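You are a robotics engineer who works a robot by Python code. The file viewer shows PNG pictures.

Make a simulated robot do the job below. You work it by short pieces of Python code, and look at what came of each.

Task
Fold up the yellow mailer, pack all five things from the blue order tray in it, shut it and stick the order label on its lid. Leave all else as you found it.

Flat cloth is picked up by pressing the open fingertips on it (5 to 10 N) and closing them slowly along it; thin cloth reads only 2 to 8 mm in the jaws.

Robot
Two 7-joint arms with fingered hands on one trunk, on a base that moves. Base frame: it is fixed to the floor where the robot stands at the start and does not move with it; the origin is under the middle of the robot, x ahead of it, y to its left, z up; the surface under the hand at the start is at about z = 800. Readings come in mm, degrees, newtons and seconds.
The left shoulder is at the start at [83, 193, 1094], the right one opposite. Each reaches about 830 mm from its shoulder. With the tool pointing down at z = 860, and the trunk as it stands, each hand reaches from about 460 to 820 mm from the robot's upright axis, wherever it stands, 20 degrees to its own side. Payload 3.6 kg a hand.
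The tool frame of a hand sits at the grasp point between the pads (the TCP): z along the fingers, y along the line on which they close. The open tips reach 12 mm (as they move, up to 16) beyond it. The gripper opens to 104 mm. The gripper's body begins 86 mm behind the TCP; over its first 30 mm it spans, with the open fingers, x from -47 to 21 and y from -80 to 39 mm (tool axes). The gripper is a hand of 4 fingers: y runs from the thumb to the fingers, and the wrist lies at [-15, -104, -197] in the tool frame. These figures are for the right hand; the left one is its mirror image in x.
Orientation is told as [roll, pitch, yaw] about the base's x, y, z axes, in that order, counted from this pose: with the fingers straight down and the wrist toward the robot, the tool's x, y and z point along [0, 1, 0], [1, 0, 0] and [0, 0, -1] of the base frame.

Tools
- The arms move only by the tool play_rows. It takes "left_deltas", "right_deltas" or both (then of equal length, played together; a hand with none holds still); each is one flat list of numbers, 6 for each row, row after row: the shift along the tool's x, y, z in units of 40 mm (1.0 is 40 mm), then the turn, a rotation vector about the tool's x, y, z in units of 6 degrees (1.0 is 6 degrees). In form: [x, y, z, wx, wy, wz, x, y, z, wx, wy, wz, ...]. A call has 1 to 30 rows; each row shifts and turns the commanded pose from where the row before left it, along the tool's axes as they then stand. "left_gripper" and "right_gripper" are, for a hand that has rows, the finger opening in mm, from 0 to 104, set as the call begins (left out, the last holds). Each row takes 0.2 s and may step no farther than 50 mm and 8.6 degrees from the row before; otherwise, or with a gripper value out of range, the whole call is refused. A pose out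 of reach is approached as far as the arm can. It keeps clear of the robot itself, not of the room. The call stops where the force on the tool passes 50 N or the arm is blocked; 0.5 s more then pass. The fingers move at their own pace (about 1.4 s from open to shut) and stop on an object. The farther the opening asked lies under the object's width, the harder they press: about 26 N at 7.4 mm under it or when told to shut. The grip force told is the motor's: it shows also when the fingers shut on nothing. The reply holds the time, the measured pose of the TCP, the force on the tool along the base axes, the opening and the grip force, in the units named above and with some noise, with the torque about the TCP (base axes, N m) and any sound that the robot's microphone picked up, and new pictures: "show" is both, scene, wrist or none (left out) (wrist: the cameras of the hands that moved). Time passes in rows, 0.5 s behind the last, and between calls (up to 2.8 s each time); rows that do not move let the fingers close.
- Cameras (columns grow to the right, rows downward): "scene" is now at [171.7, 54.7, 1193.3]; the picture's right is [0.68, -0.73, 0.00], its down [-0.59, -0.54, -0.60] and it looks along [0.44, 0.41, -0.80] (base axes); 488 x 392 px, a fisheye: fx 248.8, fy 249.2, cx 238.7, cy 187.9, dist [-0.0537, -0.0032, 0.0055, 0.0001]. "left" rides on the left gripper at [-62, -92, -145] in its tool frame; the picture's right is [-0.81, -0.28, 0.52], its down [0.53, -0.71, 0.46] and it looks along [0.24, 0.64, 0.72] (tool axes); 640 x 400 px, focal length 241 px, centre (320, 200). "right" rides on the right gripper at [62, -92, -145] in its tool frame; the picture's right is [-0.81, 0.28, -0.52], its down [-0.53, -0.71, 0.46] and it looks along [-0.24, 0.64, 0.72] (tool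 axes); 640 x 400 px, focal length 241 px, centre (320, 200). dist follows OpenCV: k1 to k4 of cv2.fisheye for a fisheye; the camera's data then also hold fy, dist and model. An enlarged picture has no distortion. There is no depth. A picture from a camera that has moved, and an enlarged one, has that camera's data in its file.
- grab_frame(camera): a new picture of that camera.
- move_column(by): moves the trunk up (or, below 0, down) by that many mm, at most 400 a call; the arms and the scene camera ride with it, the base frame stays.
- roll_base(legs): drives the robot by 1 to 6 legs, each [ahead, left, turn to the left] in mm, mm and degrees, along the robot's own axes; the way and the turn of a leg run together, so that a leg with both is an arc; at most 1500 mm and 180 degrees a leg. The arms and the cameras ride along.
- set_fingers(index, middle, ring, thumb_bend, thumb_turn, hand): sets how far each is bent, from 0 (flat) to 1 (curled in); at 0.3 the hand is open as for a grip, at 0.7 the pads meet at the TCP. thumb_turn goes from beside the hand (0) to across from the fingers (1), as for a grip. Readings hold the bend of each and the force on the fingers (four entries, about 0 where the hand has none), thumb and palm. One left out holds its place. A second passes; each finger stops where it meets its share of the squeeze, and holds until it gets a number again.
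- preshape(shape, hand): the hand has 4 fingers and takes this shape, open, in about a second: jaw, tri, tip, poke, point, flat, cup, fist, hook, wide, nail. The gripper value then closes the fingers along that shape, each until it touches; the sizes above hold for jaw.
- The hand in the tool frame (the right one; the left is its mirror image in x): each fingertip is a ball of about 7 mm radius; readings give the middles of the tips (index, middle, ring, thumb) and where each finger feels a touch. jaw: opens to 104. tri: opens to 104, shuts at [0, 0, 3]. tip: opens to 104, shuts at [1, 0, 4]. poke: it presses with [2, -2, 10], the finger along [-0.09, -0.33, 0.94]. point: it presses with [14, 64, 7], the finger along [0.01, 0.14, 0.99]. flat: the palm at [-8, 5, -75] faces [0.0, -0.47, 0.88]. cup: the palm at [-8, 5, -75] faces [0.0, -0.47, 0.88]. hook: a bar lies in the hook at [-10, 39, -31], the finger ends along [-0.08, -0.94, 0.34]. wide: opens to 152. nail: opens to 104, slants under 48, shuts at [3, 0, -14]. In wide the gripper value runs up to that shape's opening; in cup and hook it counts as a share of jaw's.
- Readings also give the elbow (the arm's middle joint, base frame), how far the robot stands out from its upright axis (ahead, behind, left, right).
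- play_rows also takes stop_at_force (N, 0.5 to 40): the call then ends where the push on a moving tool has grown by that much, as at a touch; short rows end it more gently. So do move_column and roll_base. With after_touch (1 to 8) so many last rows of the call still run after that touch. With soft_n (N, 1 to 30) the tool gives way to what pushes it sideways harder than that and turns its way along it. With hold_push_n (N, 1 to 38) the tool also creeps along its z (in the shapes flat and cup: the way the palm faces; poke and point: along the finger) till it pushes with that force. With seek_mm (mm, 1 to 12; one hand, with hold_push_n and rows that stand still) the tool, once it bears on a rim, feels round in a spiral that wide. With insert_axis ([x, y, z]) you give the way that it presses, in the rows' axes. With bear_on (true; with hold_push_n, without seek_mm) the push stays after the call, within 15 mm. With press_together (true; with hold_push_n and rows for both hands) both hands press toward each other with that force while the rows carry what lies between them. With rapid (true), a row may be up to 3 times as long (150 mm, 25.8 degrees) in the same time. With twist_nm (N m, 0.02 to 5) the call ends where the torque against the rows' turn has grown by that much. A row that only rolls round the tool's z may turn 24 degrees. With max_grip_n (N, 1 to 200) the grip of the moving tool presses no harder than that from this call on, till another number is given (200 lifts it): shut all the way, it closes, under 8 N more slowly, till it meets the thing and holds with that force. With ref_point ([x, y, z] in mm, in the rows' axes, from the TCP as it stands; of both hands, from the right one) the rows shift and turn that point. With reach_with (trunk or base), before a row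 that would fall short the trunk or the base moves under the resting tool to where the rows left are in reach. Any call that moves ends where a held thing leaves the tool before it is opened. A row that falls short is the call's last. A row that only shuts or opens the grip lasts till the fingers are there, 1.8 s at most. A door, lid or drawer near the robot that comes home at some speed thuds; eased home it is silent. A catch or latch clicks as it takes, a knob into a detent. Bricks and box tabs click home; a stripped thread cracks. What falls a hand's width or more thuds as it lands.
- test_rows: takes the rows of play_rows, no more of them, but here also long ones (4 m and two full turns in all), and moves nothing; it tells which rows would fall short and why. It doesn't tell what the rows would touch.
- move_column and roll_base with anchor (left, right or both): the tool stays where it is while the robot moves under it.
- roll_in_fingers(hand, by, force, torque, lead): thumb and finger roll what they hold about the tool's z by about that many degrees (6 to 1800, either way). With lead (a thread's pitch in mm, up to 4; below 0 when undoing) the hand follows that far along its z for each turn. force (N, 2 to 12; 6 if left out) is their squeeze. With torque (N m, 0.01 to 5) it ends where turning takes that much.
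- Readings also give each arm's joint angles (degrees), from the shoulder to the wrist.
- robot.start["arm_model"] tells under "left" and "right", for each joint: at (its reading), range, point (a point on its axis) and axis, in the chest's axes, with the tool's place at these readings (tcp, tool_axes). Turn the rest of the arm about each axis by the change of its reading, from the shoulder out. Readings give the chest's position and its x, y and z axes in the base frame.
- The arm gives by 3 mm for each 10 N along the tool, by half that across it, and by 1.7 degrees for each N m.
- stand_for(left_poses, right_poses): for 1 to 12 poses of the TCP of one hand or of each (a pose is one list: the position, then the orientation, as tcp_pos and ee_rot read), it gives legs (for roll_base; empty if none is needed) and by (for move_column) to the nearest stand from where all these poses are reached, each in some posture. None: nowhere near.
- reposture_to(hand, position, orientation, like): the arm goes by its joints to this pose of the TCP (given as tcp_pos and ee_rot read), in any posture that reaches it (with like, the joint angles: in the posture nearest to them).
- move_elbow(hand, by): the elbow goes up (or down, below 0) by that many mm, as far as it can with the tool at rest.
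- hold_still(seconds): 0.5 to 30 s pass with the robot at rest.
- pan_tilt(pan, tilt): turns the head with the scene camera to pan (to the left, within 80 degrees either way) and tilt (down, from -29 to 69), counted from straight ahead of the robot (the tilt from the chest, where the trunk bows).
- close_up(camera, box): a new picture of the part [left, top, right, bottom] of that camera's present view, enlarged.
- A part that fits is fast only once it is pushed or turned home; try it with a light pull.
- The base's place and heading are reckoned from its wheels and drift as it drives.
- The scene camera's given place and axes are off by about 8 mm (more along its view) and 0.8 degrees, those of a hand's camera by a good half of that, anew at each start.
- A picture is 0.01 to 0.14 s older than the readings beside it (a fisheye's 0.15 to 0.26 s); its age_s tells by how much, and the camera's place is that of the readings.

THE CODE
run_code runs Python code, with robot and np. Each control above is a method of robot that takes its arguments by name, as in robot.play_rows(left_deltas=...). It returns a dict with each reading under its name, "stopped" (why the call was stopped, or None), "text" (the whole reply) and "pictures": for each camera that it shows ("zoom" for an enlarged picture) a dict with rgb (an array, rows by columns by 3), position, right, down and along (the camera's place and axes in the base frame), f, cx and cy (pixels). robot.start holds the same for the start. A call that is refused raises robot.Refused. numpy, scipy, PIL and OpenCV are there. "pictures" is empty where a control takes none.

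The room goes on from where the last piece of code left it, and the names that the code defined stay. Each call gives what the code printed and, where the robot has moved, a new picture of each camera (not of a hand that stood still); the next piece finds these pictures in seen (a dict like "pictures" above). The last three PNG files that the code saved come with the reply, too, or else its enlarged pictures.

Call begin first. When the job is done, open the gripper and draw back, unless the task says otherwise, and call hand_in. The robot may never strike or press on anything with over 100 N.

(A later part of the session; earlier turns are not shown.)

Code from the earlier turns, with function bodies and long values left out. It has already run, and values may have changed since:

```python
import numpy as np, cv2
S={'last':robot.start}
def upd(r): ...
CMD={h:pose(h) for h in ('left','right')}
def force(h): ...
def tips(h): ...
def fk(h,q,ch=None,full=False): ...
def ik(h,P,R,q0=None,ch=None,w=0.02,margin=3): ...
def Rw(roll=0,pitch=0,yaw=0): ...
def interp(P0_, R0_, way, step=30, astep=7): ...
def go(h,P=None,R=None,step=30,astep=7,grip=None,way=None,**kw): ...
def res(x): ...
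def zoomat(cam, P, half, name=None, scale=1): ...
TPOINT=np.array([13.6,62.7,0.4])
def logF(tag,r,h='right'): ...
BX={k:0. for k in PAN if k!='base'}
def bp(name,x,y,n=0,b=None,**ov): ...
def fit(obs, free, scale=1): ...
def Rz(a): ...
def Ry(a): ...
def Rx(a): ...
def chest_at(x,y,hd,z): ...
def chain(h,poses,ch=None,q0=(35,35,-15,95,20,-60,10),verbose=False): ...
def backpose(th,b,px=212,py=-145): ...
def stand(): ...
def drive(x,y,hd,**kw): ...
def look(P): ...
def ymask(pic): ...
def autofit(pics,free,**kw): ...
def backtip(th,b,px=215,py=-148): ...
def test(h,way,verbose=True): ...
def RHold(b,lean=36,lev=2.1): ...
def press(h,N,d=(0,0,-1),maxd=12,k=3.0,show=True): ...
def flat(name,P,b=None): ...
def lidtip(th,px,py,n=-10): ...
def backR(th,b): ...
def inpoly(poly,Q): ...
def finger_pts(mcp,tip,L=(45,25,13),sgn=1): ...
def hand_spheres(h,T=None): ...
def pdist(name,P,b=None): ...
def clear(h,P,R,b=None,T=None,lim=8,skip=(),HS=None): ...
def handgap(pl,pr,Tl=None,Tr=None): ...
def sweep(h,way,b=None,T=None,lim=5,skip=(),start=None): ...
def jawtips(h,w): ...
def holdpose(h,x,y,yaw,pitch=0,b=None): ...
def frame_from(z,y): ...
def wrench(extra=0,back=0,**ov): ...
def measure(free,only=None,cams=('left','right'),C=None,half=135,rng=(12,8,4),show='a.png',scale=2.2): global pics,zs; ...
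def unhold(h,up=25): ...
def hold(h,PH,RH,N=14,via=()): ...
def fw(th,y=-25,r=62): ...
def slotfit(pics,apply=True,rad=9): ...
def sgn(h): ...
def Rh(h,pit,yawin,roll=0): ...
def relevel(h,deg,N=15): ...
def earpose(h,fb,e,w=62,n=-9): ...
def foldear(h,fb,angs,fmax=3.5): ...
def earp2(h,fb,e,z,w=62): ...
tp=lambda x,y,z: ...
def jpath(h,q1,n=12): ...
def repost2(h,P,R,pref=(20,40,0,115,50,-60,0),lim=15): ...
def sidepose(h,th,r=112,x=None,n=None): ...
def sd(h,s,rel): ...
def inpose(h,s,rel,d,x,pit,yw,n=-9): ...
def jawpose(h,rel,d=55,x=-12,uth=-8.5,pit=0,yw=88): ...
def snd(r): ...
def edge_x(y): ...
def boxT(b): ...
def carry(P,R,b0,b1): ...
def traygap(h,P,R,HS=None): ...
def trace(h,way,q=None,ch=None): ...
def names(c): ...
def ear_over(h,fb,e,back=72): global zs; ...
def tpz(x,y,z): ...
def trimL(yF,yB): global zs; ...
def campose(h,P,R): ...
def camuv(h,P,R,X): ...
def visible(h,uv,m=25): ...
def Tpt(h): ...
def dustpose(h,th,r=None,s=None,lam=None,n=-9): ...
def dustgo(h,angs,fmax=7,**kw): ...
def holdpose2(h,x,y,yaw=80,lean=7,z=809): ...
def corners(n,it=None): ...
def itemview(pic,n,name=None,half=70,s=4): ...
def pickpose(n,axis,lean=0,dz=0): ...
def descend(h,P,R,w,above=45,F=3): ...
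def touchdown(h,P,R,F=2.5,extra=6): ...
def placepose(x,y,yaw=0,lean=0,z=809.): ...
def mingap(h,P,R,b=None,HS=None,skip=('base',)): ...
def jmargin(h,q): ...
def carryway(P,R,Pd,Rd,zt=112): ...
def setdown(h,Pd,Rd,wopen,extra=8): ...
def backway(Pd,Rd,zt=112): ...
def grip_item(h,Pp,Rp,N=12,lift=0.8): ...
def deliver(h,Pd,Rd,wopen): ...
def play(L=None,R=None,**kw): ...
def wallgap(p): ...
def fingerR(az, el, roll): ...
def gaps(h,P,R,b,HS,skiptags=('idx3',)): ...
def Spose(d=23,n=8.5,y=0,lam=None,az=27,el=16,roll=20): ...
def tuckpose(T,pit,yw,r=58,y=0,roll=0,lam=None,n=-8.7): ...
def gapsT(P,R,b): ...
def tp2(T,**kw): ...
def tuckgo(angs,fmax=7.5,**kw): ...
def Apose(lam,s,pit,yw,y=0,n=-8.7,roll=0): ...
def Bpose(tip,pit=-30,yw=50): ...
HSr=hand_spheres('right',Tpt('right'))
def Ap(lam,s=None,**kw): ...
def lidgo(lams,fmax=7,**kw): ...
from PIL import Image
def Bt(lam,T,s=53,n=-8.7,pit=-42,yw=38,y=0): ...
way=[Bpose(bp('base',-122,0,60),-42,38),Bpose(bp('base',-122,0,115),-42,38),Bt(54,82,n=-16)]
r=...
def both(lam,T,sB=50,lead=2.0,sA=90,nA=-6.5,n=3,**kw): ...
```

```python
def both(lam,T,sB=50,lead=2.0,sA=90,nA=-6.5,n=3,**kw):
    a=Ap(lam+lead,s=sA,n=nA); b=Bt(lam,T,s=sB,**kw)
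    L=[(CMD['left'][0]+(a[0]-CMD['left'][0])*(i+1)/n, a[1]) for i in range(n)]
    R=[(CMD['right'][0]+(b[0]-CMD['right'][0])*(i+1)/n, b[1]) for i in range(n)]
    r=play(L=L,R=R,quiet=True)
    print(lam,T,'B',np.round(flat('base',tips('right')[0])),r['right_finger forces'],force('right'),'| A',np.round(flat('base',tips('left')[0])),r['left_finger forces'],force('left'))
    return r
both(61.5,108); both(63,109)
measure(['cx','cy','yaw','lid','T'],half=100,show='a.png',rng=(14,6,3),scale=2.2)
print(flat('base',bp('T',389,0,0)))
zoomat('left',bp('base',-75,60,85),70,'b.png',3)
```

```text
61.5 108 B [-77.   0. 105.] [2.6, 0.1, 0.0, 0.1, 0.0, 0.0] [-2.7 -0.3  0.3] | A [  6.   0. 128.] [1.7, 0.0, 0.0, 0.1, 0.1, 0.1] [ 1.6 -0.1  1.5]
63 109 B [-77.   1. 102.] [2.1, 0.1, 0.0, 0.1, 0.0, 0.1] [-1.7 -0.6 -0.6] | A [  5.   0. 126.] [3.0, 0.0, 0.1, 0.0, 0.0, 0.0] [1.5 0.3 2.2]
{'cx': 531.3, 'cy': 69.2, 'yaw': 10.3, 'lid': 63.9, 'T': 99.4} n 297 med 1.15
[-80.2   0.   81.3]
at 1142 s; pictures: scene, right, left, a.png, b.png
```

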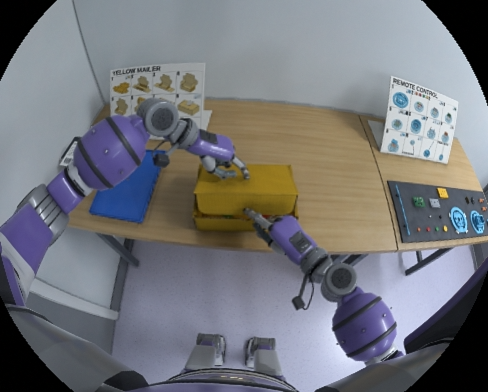

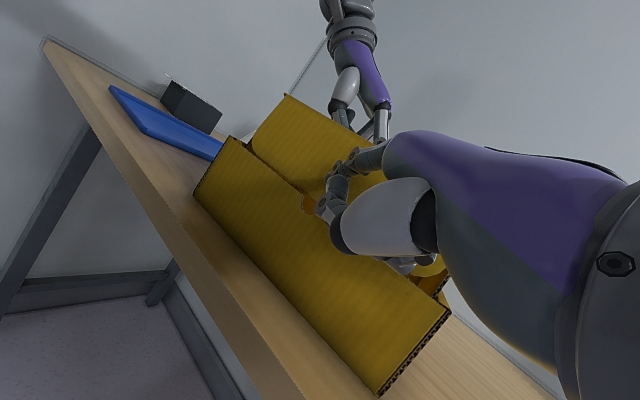

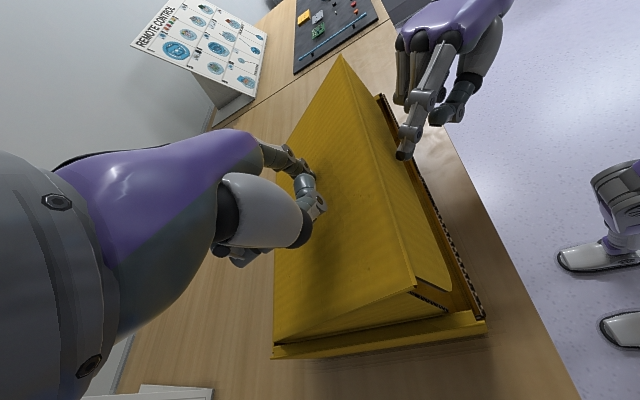

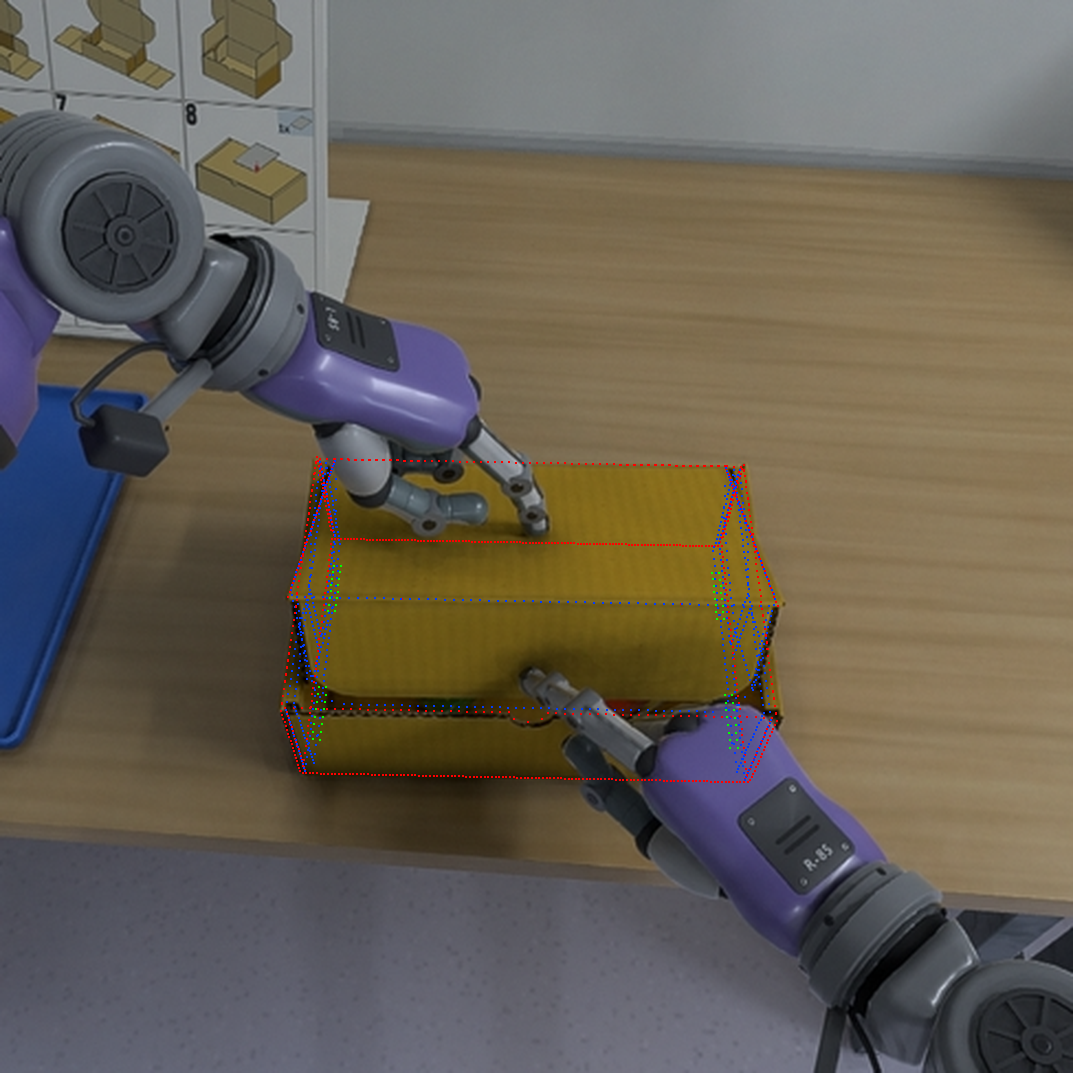

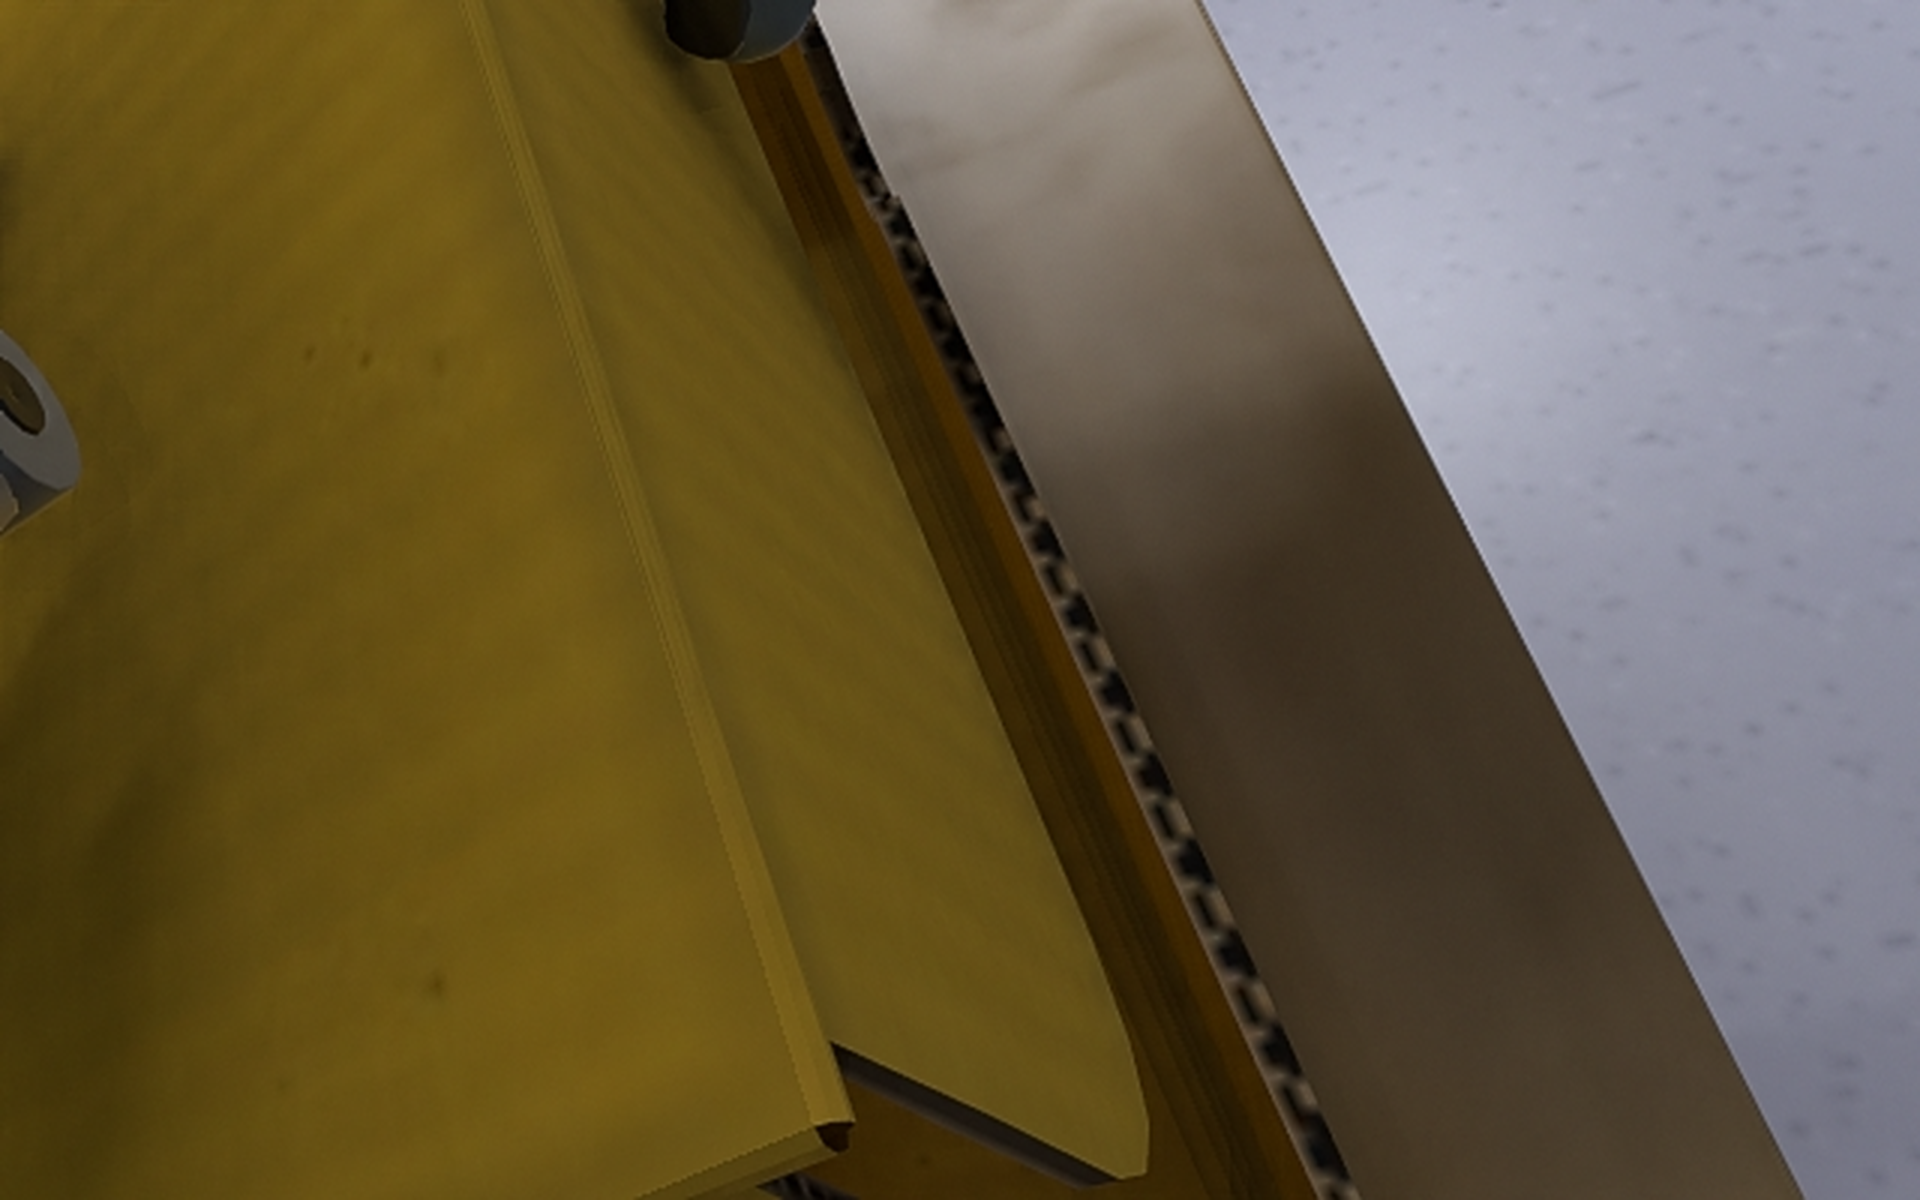

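```python
BX['T']=106
both(65.5,107,sB=48); both(68,106,sB=46); 
r=both(70,104,sB=43)
measure(['cx','cy','yaw','lid'],half=100,show='a.png',rng=(14,6,3),scale=2.2)
print(flat('base',bp('T',389,0,0)))
zoomat('left',bp('base',-75,60,85),90,'b.png',2)
```

```text
65.5 107 B [-79.   1. 100.] [2.2, 0.1, 0.0, 0.1, 0.0, 0.0] [-3.5 -0.2  0.2] | A [  2.   1. 122.] [3.3, 0.0, 0.1, 0.0, 0.0, 0.0] [1.  0.1 3.5]
68 106 B [-78.   0.  95.] [2.2, 0.1, 0.0, 0.1, 0.1, 0.1] [-2.1 -0.1 -1.3] | A [ -1.   1. 118.] [3.6, 0.0, 0.1, 0.0, 0.1, 0.1] [0.2 0.3 3.6]
70 104 B [-82.   0.  92.] [2.0, 0.1, 0.0, 0.0, 0.0, 0.1] [-2.5 -0.7 -0.7] | A [ -2.   1. 116.] [3.4, 0.1, 0.0, 0.0, 0.1, 0.0] [0.8 0.5 2.3]
{'cx': 532.6, 'cy': 71.0, 'yaw': 11.9, 'lid': 71.1} n 236 med 1.41
[-71.1   0.   60. ]
at 1145 s; pictures: scene, right, left, a.png, b.png
```

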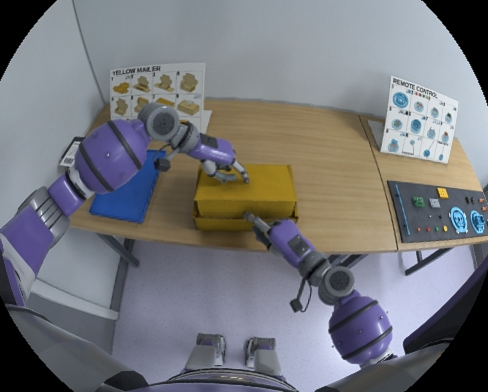

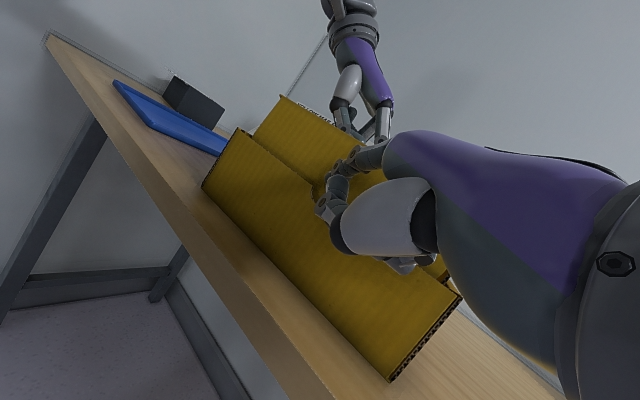

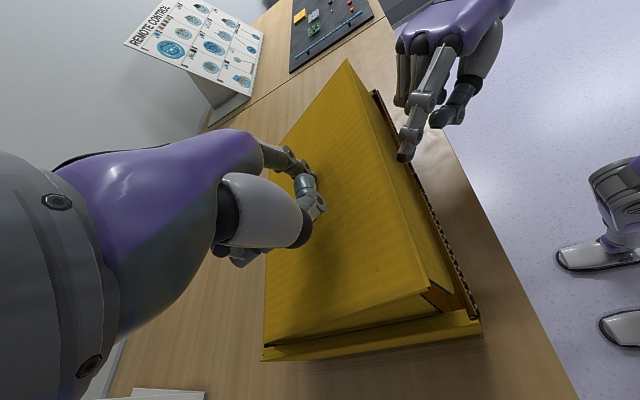

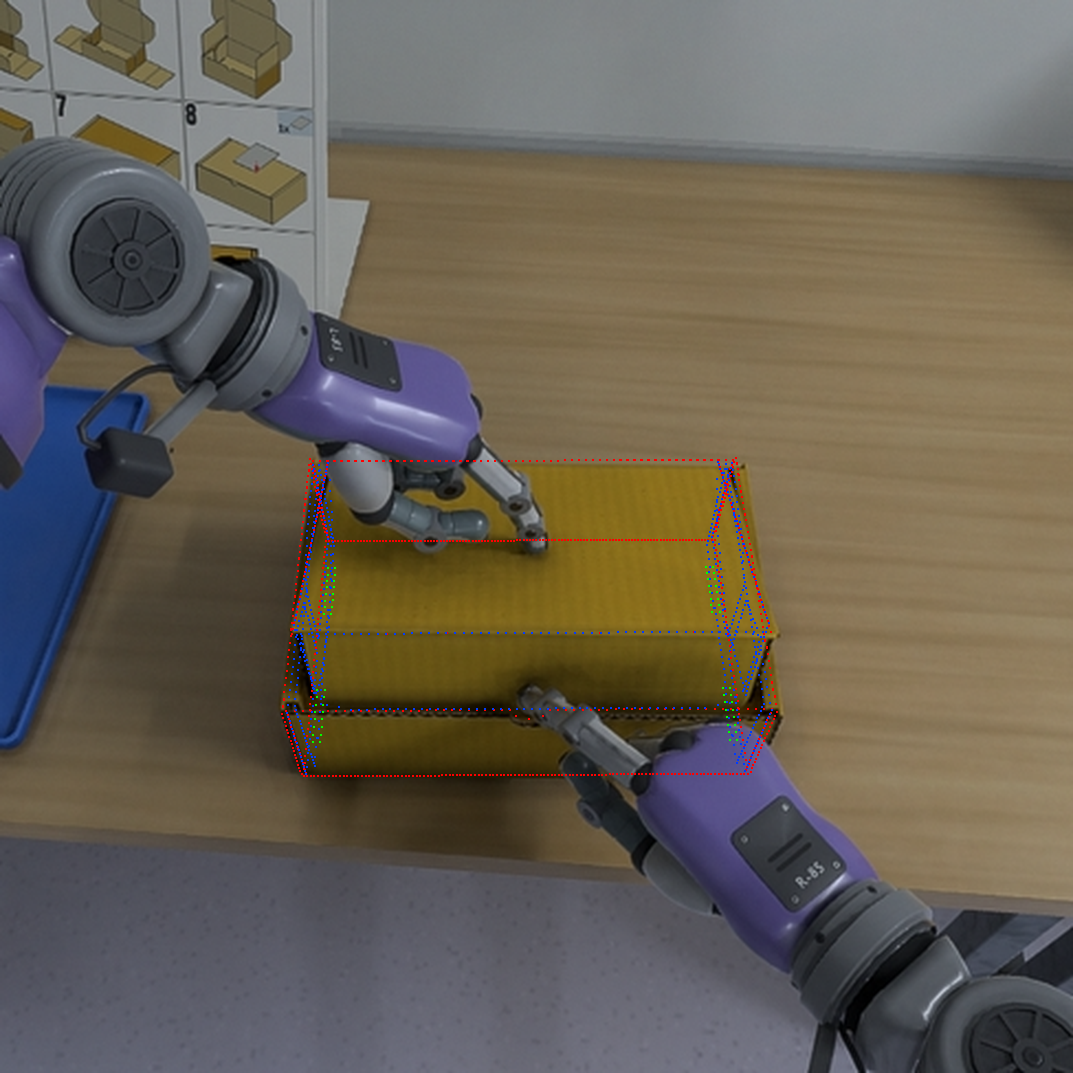

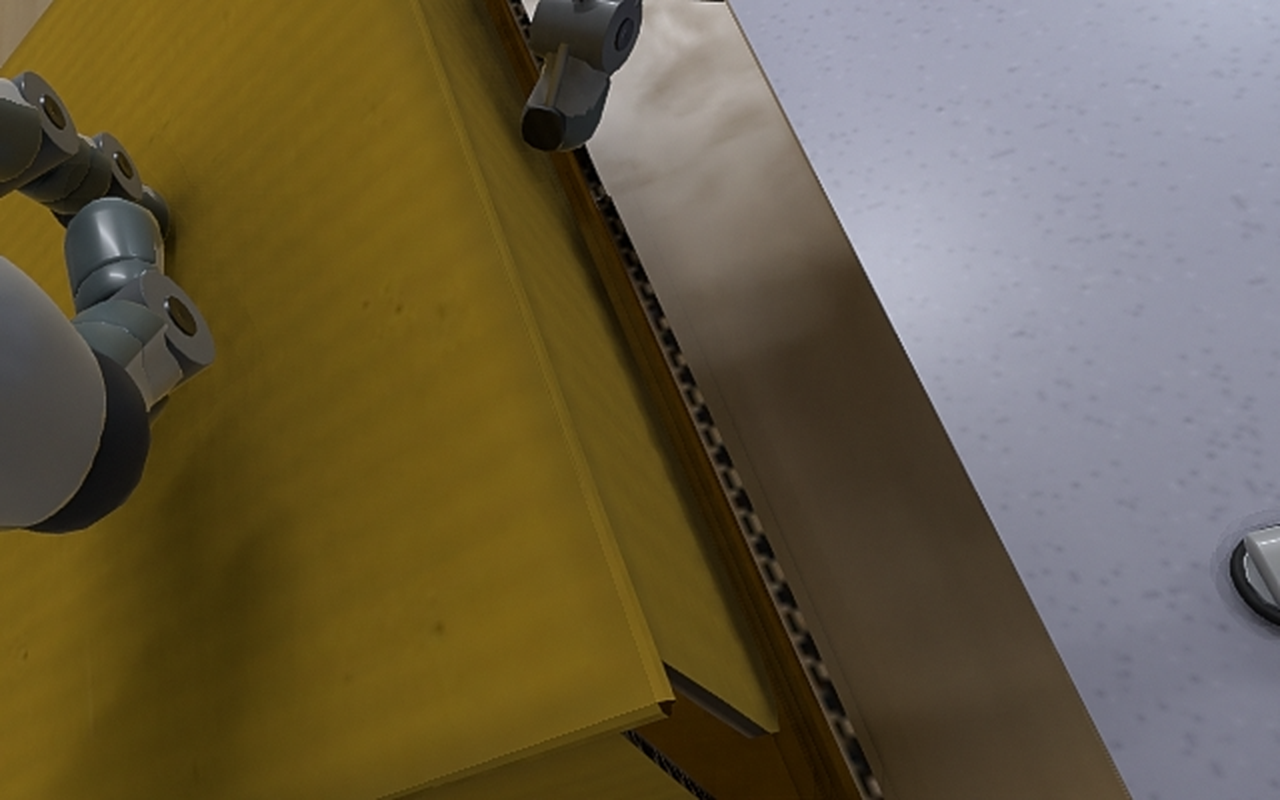

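```python
BX.update(cx=531.3,cy=69.2,yaw=10.3,lid=70.5,T=100)
r=go('right',way=[Bpose(bp('base',-92,0,94),-42,38)],step=3,quiet=True)
r=go('right',way=[Bpose(bp('base',-125,0,100),-42,38)],step=15,quiet=True); print(r['left_finger forces'])
for l in (75,80,85,90):
    b=dict(BX,lid=l,T=95); print(l,gapsT(*Ap(l,s=95,n=-6.5),b), gapsT(*Apose(l,110,-8,78,n=-6.5),b))
lidgo([75,78,81],s=92,n=-6.5,fmax=9)
measure(['lid'],half=100,show='a.png',rng=(14,6,3),scale=2.2)
```

```text
[3.0, 0.0, 0.0, 0.0, 0.1, 0.0]
75 (20, 'lid/th2') (13, 'lid/th2')
80 (22, 'lid/th2') (15, 'lid/th2')
85 (24, 'lid/th2') (17, 'lid/th2')
90 (26, 'lid/th2') (18, 'lid/th2')
75 [ -4.   1. 111.] 2.6 [ 1.4 -0.6  3.2] | B 0.1 [ 0.3 -0.3  0.3]
78 [ -6.   2. 105.] 3.0 [2.1 0.  3. ] | B 0.0 [-0.2 -0.3  0.5]
81 [ -7.   3. 102.] 2.2 [2.1 0.4 1.7] | B 0.0 [-0.1  0.  -0.8]
{'lid': 69.6} n 197 med 1.05
at 1149 s; pictures: scene, right, left, a.png
```

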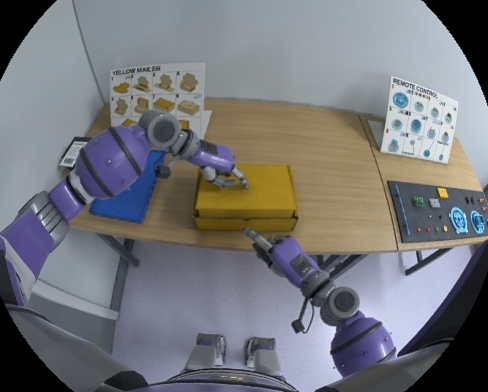

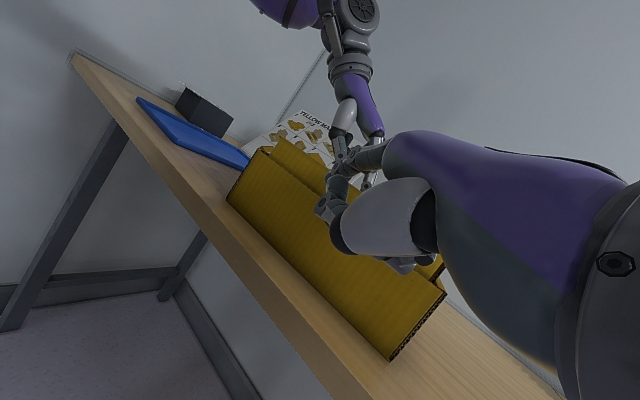

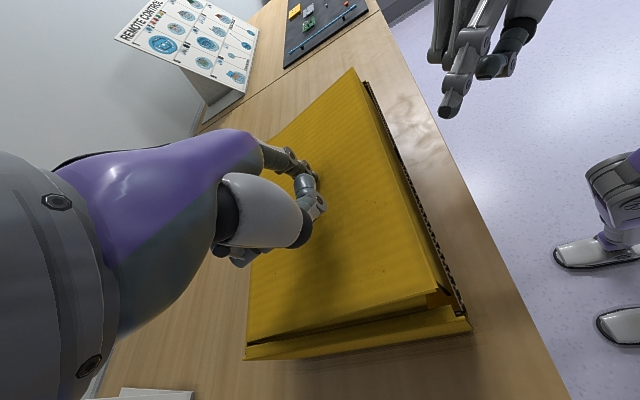

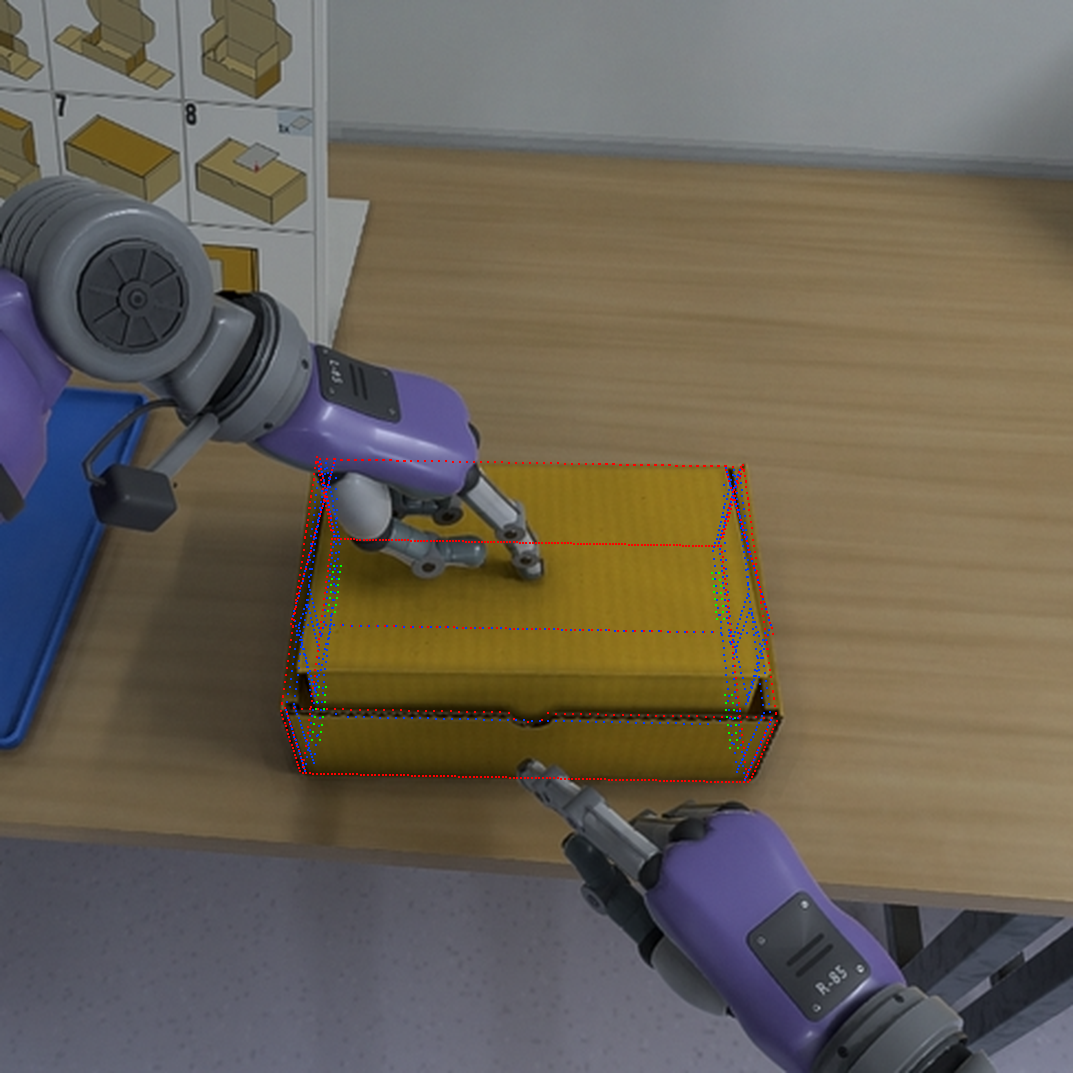

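```python
BX['lid']=80
lidgo([84,87,89,91],s=92,n=-6.5,fmax=9)
BX.update(lid=89,T=91)
measure(['lid'],half=100,show='a.png',rng=(6,3,2),scale=2.2)
```

```text
84 [-8.  1. 98.] 2.1 [0.9 0.3 1.9] | B 0.0 [-0.2  1.1 -0.3]
87 [-8.  2. 92.] 1.7 [0.9 0.3 1.5] | B 0.0 [-0.4 -0.2  0.3]
89 [-10.   2.  87.] 2.1 [1.3 0.8 2.3] | B 0.0 [ 0.5  0.4 -0.5]
91 [-9.  2. 84.] 1.6 [0.4 0.7 1.5] | B 0.0 [-0.8 -0.1 -0.1]
{'lid': 93.0} n 208 med 1.29
at 1152 s; pictures: scene, left, a.png
```

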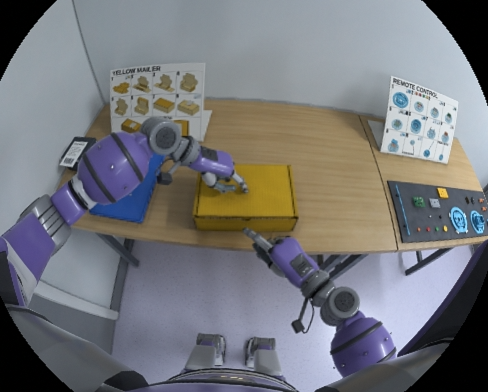

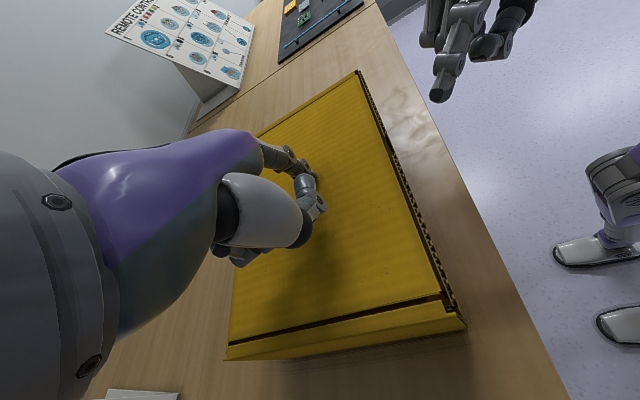

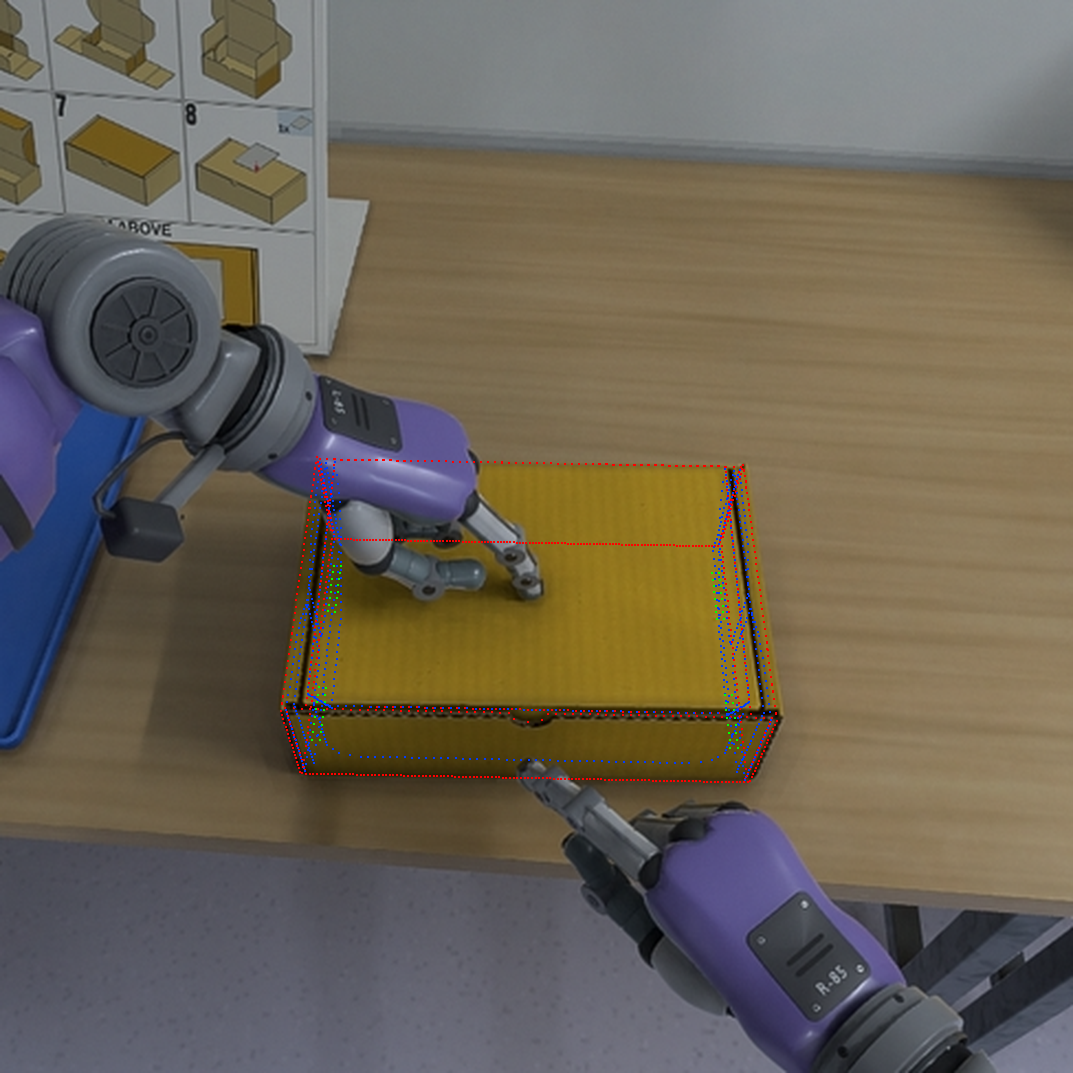

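```python
for l in (92,93,94,95,96):
    r=go('left',way=[Ap(l,s=92,n=-6.5)],step=2,quiet=True); f=r['left_finger forces'][0]
    print(l,np.round(flat('base',tips('left')[0]),1),r['left_finger forces'],force('left'),r.get('heard'))
    if f>4.5: break
zs=zoomat('scene',bp('base',0,0,80),70,'a.png',2.2)
```

```text
92 [-8.6  1.8 83.6] [1.9, 0.1, 0.1, 0.0, 0.0, 0.0] [-0.7 -0.5  2.6] None
93 [-10.2   2.3  81.7] [1.9, 0.1, 0.1, 0.0, 0.0, 0.1] [-0.6  0.4  1.4] None
94 [-9.6  2.  82.2] [3.1, 0.0, 0.1, 0.0, 0.0, 0.1] [-0.5  1.2  2.9] None
95 [-9.5  1.9 82.2] [5.8, 0.1, 0.0, 0.0, 0.0, 0.1] [-1.4  1.3  4.9] None
at 1154 s; pictures: scene, left, a.png
```

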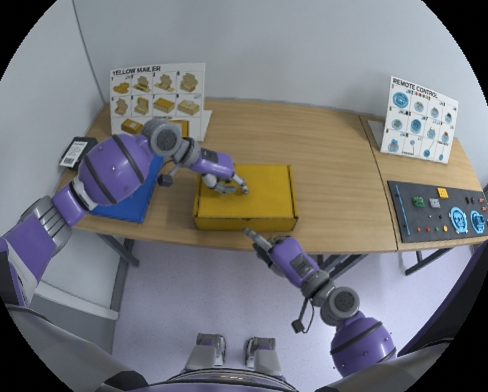

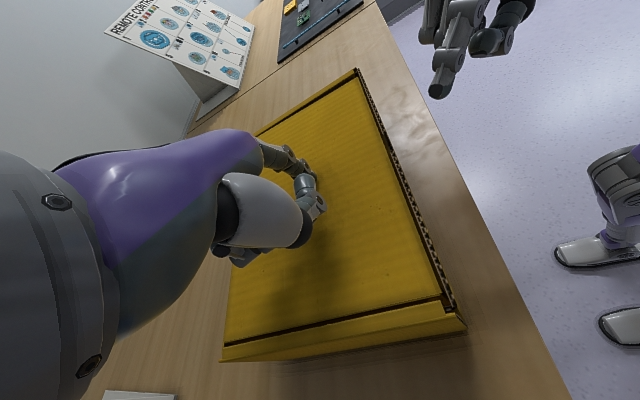

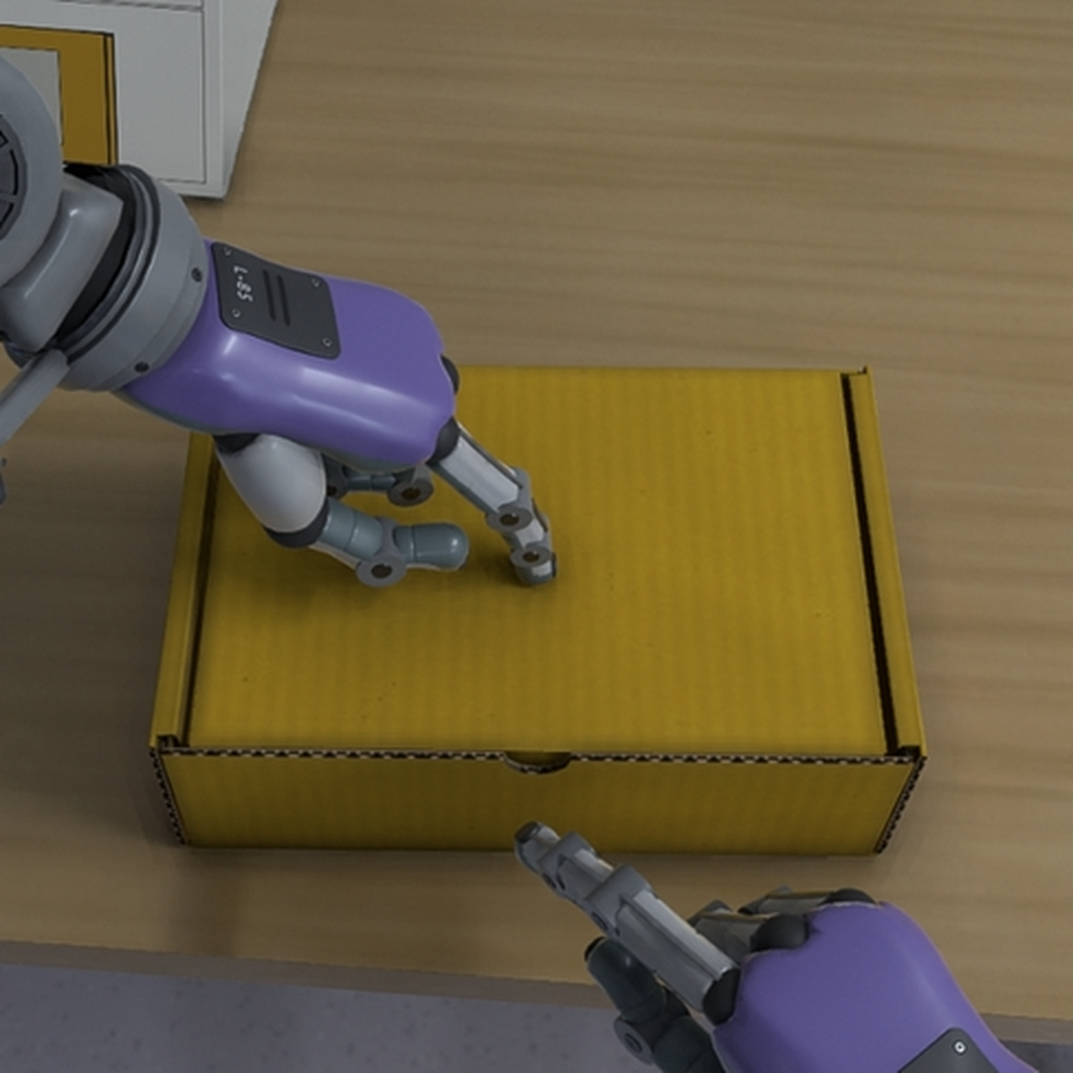

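```python
r=robot.hold_still(seconds=3); upd(r)
for l in (93,91,89,87,84):
    r=go('left',way=[Ap(l,s=92,n=-6.5)],step=2,quiet=True)
    print(l,np.round(flat('base',tips('left')[0]),1),r['left_finger forces'],force('left'),r.get('heard'))
r=go('left',CMD['left'][0]+[0,0,30],step=10,quiet=True)
r=robot.hold_still(seconds=3); upd(r)
zs=zoomat('scene',bp('base',0,0,80),70,'a.png',2.2)
zoomat('right',bp('base',-80,40,70),110,'b.png',2)
```

```text
93 [-10.3   1.1  82. ] [1.5, 0.1, 0.0, 0.0, 0.1, 0.1] [0.5 0.  2. ] None
  (resync left by 2.6 mm 0.3 deg)
91 [-10.1   3.1  84.1] [0.1, 0.0, 0.1, 0.0, 0.1, 0.0] [-0.7 -0.4 -0.2] None
89 [-10.6   2.4  88.7] [0.0, 0.0, 0.0, 0.0, 0.0, 0.0] [ 0.7 -0.8 -1.2] None
87 [-10.5   0.7  92.5] [0.1, 0.0, 0.0, 0.0, 0.1, 0.0] [ 0.4 -1.2  1. ] None
84 [-8.4  0.9 97.1] [0.0, 0.0, 0.0, 0.0, 0.0, 0.1] [0.3 0.9 0.7] None
  (resync left by 2.5 mm 0.1 deg)
at 1165 s; pictures: scene, left, a.png, b.png
```

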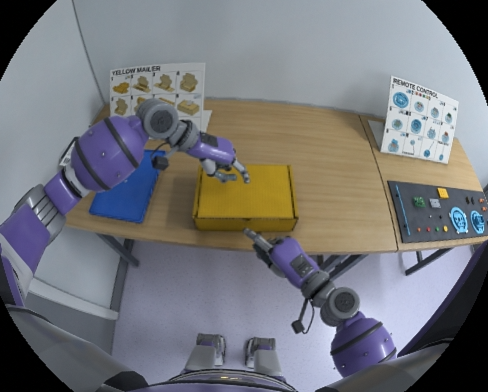

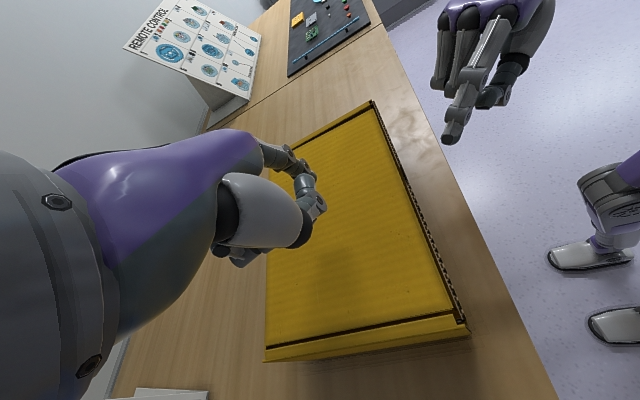

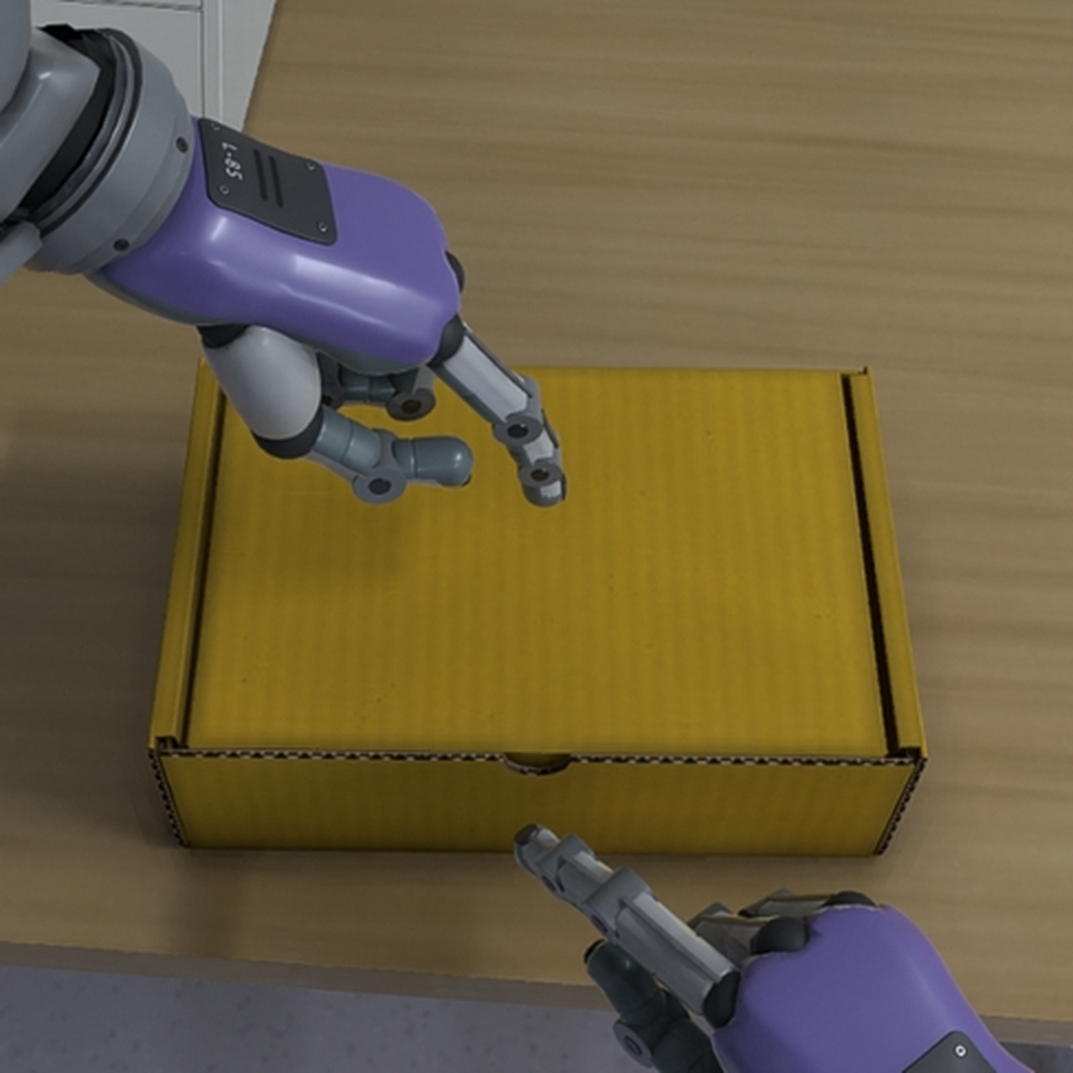

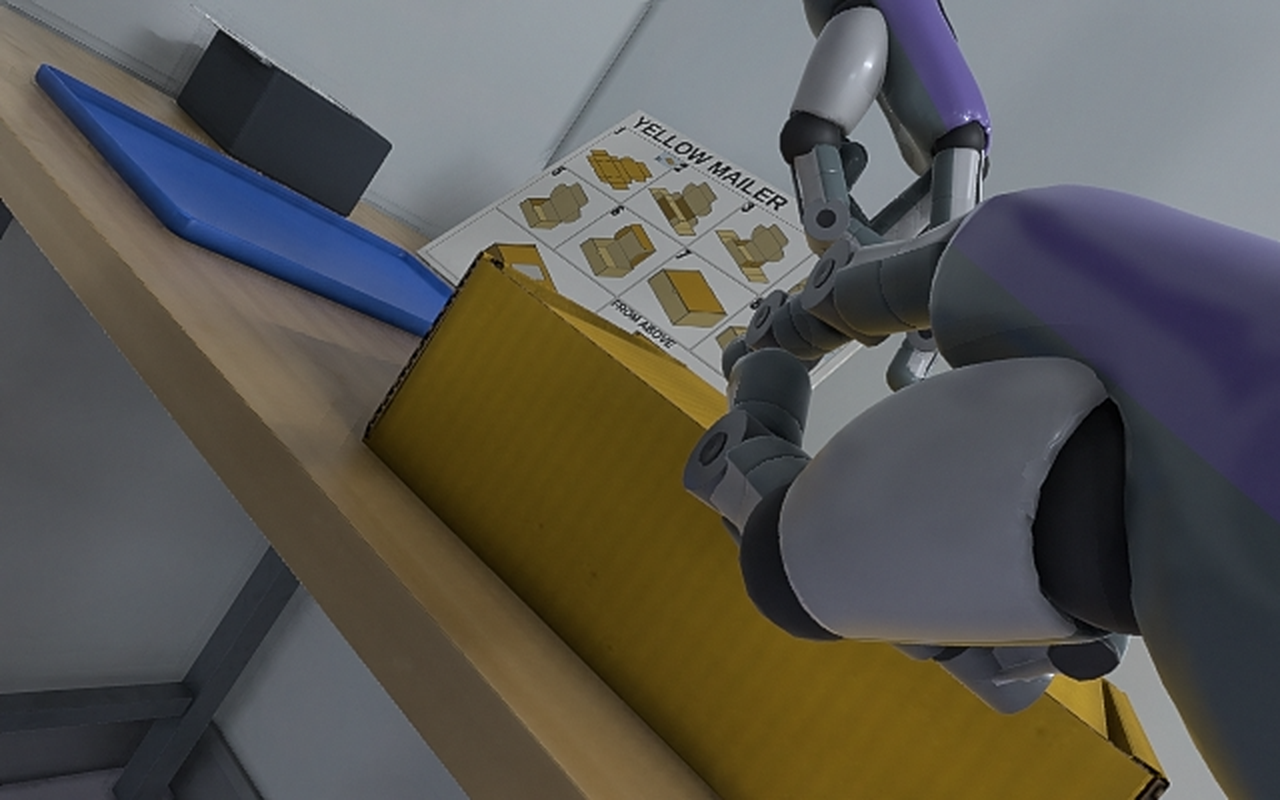

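```python
BX.update(lid=92.5,T=88)
print(stand()); print(S['last']['text'])
```

```text
(array([81.2,  8. ]), 7.199999999999999)
clock: 1165.2
left_tcp_pos: [424.5, 227.7, 930.3]
left_ee_rot: [-0.1, 0.1, -49.7]
left_force: [-0.8, -0.3, 0.1]
left_mean force: [-0.23, 0.02, -0.07]
left_torque: [0.0, 0.01, 0.02]
left_grip_width: 95.9
left_grasp_force: 0.1
left_shape: point
left_bend: [0.29, 1.0, 1.0, 0.98, 0.87]
left_finger forces: [0.0, 0.1, 0.0, 0.1, 0.0, 0.0]
left_fingertips: [[-13.9, 61.6, -0.3], [9.0, -7.1, -56.6], [24.4, -10.6, -62.2], [-18.2, 30.7, -27.0]]
left_joint angles: [54.1, 36.4, -52.6, 97.3, 72.7, -65.5, -32.3]
left_elbow: [90.2, 395.0, 1105.9]
right_tcp_pos: [345.9, 66.1, 860.5]
right_ee_rot: [0.2, -41.9, 66.2]
right_force: [0.3, -0.3, -0.3]
right_mean force: [-0.02, 0.1, 0.01]
right_torque: [0.04, 0.0, 0.0]
right_grip_width: 96.0
right_grasp_force: 0.1
right_shape: point
right_bend: [0.29, 1.0, 1.0, 0.99, 0.87]
right_finger forces: [0.0, 0.0, 0.0, 0.0, 0.1, 0.2]
right_fingertips: [[14.2, 63.6, -0.2], [-9.6, -6.7, -56.5], [-25.5, -9.7, -62.6], [17.8, 30.8, -27.4]]
right_joint angles: [-18.0, 21.6, -16.5, 113.5, 100.3, -17.2, -94.0]
right_elbow: [91.8, -335.0, 1023.0]
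trunk travel left (down, up): [-514.0, 22.0]
robot x, y, heading: [53.8, -22.3, 25.2]
stands out: [493.0, 260.0, 437.0, 368.0]
chest position: [55.8, -20.1, 1296.1]
chest axes: [[0.8826, 0.4194, -0.2122], [-0.4292, 0.9032, 0.0], [0.1917, 0.0911, 0.9772]]
head pan, tilt: [3.8, 55.8]
stops so far: 1
at 1165 s; pictures: none, as the robot has not moved
```

```python
def wallgap(p): return 712+0.12*(p[0]-105)-p[1]
def tr2(h,way,q=None,ch=None,step=40,show=True):
    q=np.array(S['last'][h+'_joint angles']) if q is None else q
    p0=fk(h,q,ch); ps=interp(p0[0],p0[1],way,step,10); worst=999; we=0
    for P,R in ps:
        q,e,er=ik(h,P,R,q0=q,ch=ch); pts=fk(h,q,ch,full=True)[2]; worst=min(worst,wallgap(pts[3]),wallgap(pts[5])); we=max(we,e,er)
    if show: print(np.round(P),np.round(q),'err',round(we,1),'elbow',np.round(pts[3]),'wrist',np.round(pts[5]),'min wallgap',round(worst))
    return q
PL=np.array([520,690,870.])
for P,pit,yw in [((450,380,1010),-20,10),((450,450,1000),-20,20),((470,480,980),-25,25),((470,480,980),-10,25)]:
    R=Rw(0,pit,yw); q=tr2('left',[(CMD['left'][0]+[0,0,40],CMD['left'][1]),(np.array(P,float),R)]); print('   cam',np.round(campose('left',np.array(P),R)[0]),np.round(camuv('left',np.array(P),R,PL)))
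```

```text
[ 450.  380. 1010.] [ -9.  60.   7. 133.  20. -53.  47.] err 0.0 elbow [  15.  470. 1140.] wrist [ 284.  366. 1160.] min wallgap 216
   cam [ 327.  295. 1115.] [[224. 328. 417.]]
[ 450.  450. 1000.] [-12.  60.  12. 126.  19. -51.  51.] err 0.0 elbow [   7.  470. 1144.] wrist [ 289.  407. 1150.] min wallgap 209
   cam [ 343.  345. 1105.] [[261. 290. 411.]]
[470. 480. 980.] [ -5.  49.  10. 118.  10. -48.  46.] err 0.0 elbow [  14.  435. 1092.] wrist [ 302.  418. 1115.] min wallgap 221
   cam [ 365.  363. 1073.] [[271. 291. 379.]]
[470. 480. 980.] [ 10.  77. -15. 114.  30. -51.  63.] err 0.0 elbow [  65.  506. 1213.] wrist [ 339.  436. 1156.] min wallgap 201
   cam [ 391.  375. 1107.] [[257. 265. 386.]]
at 1165 s; pictures: none, as the robot has not moved
```

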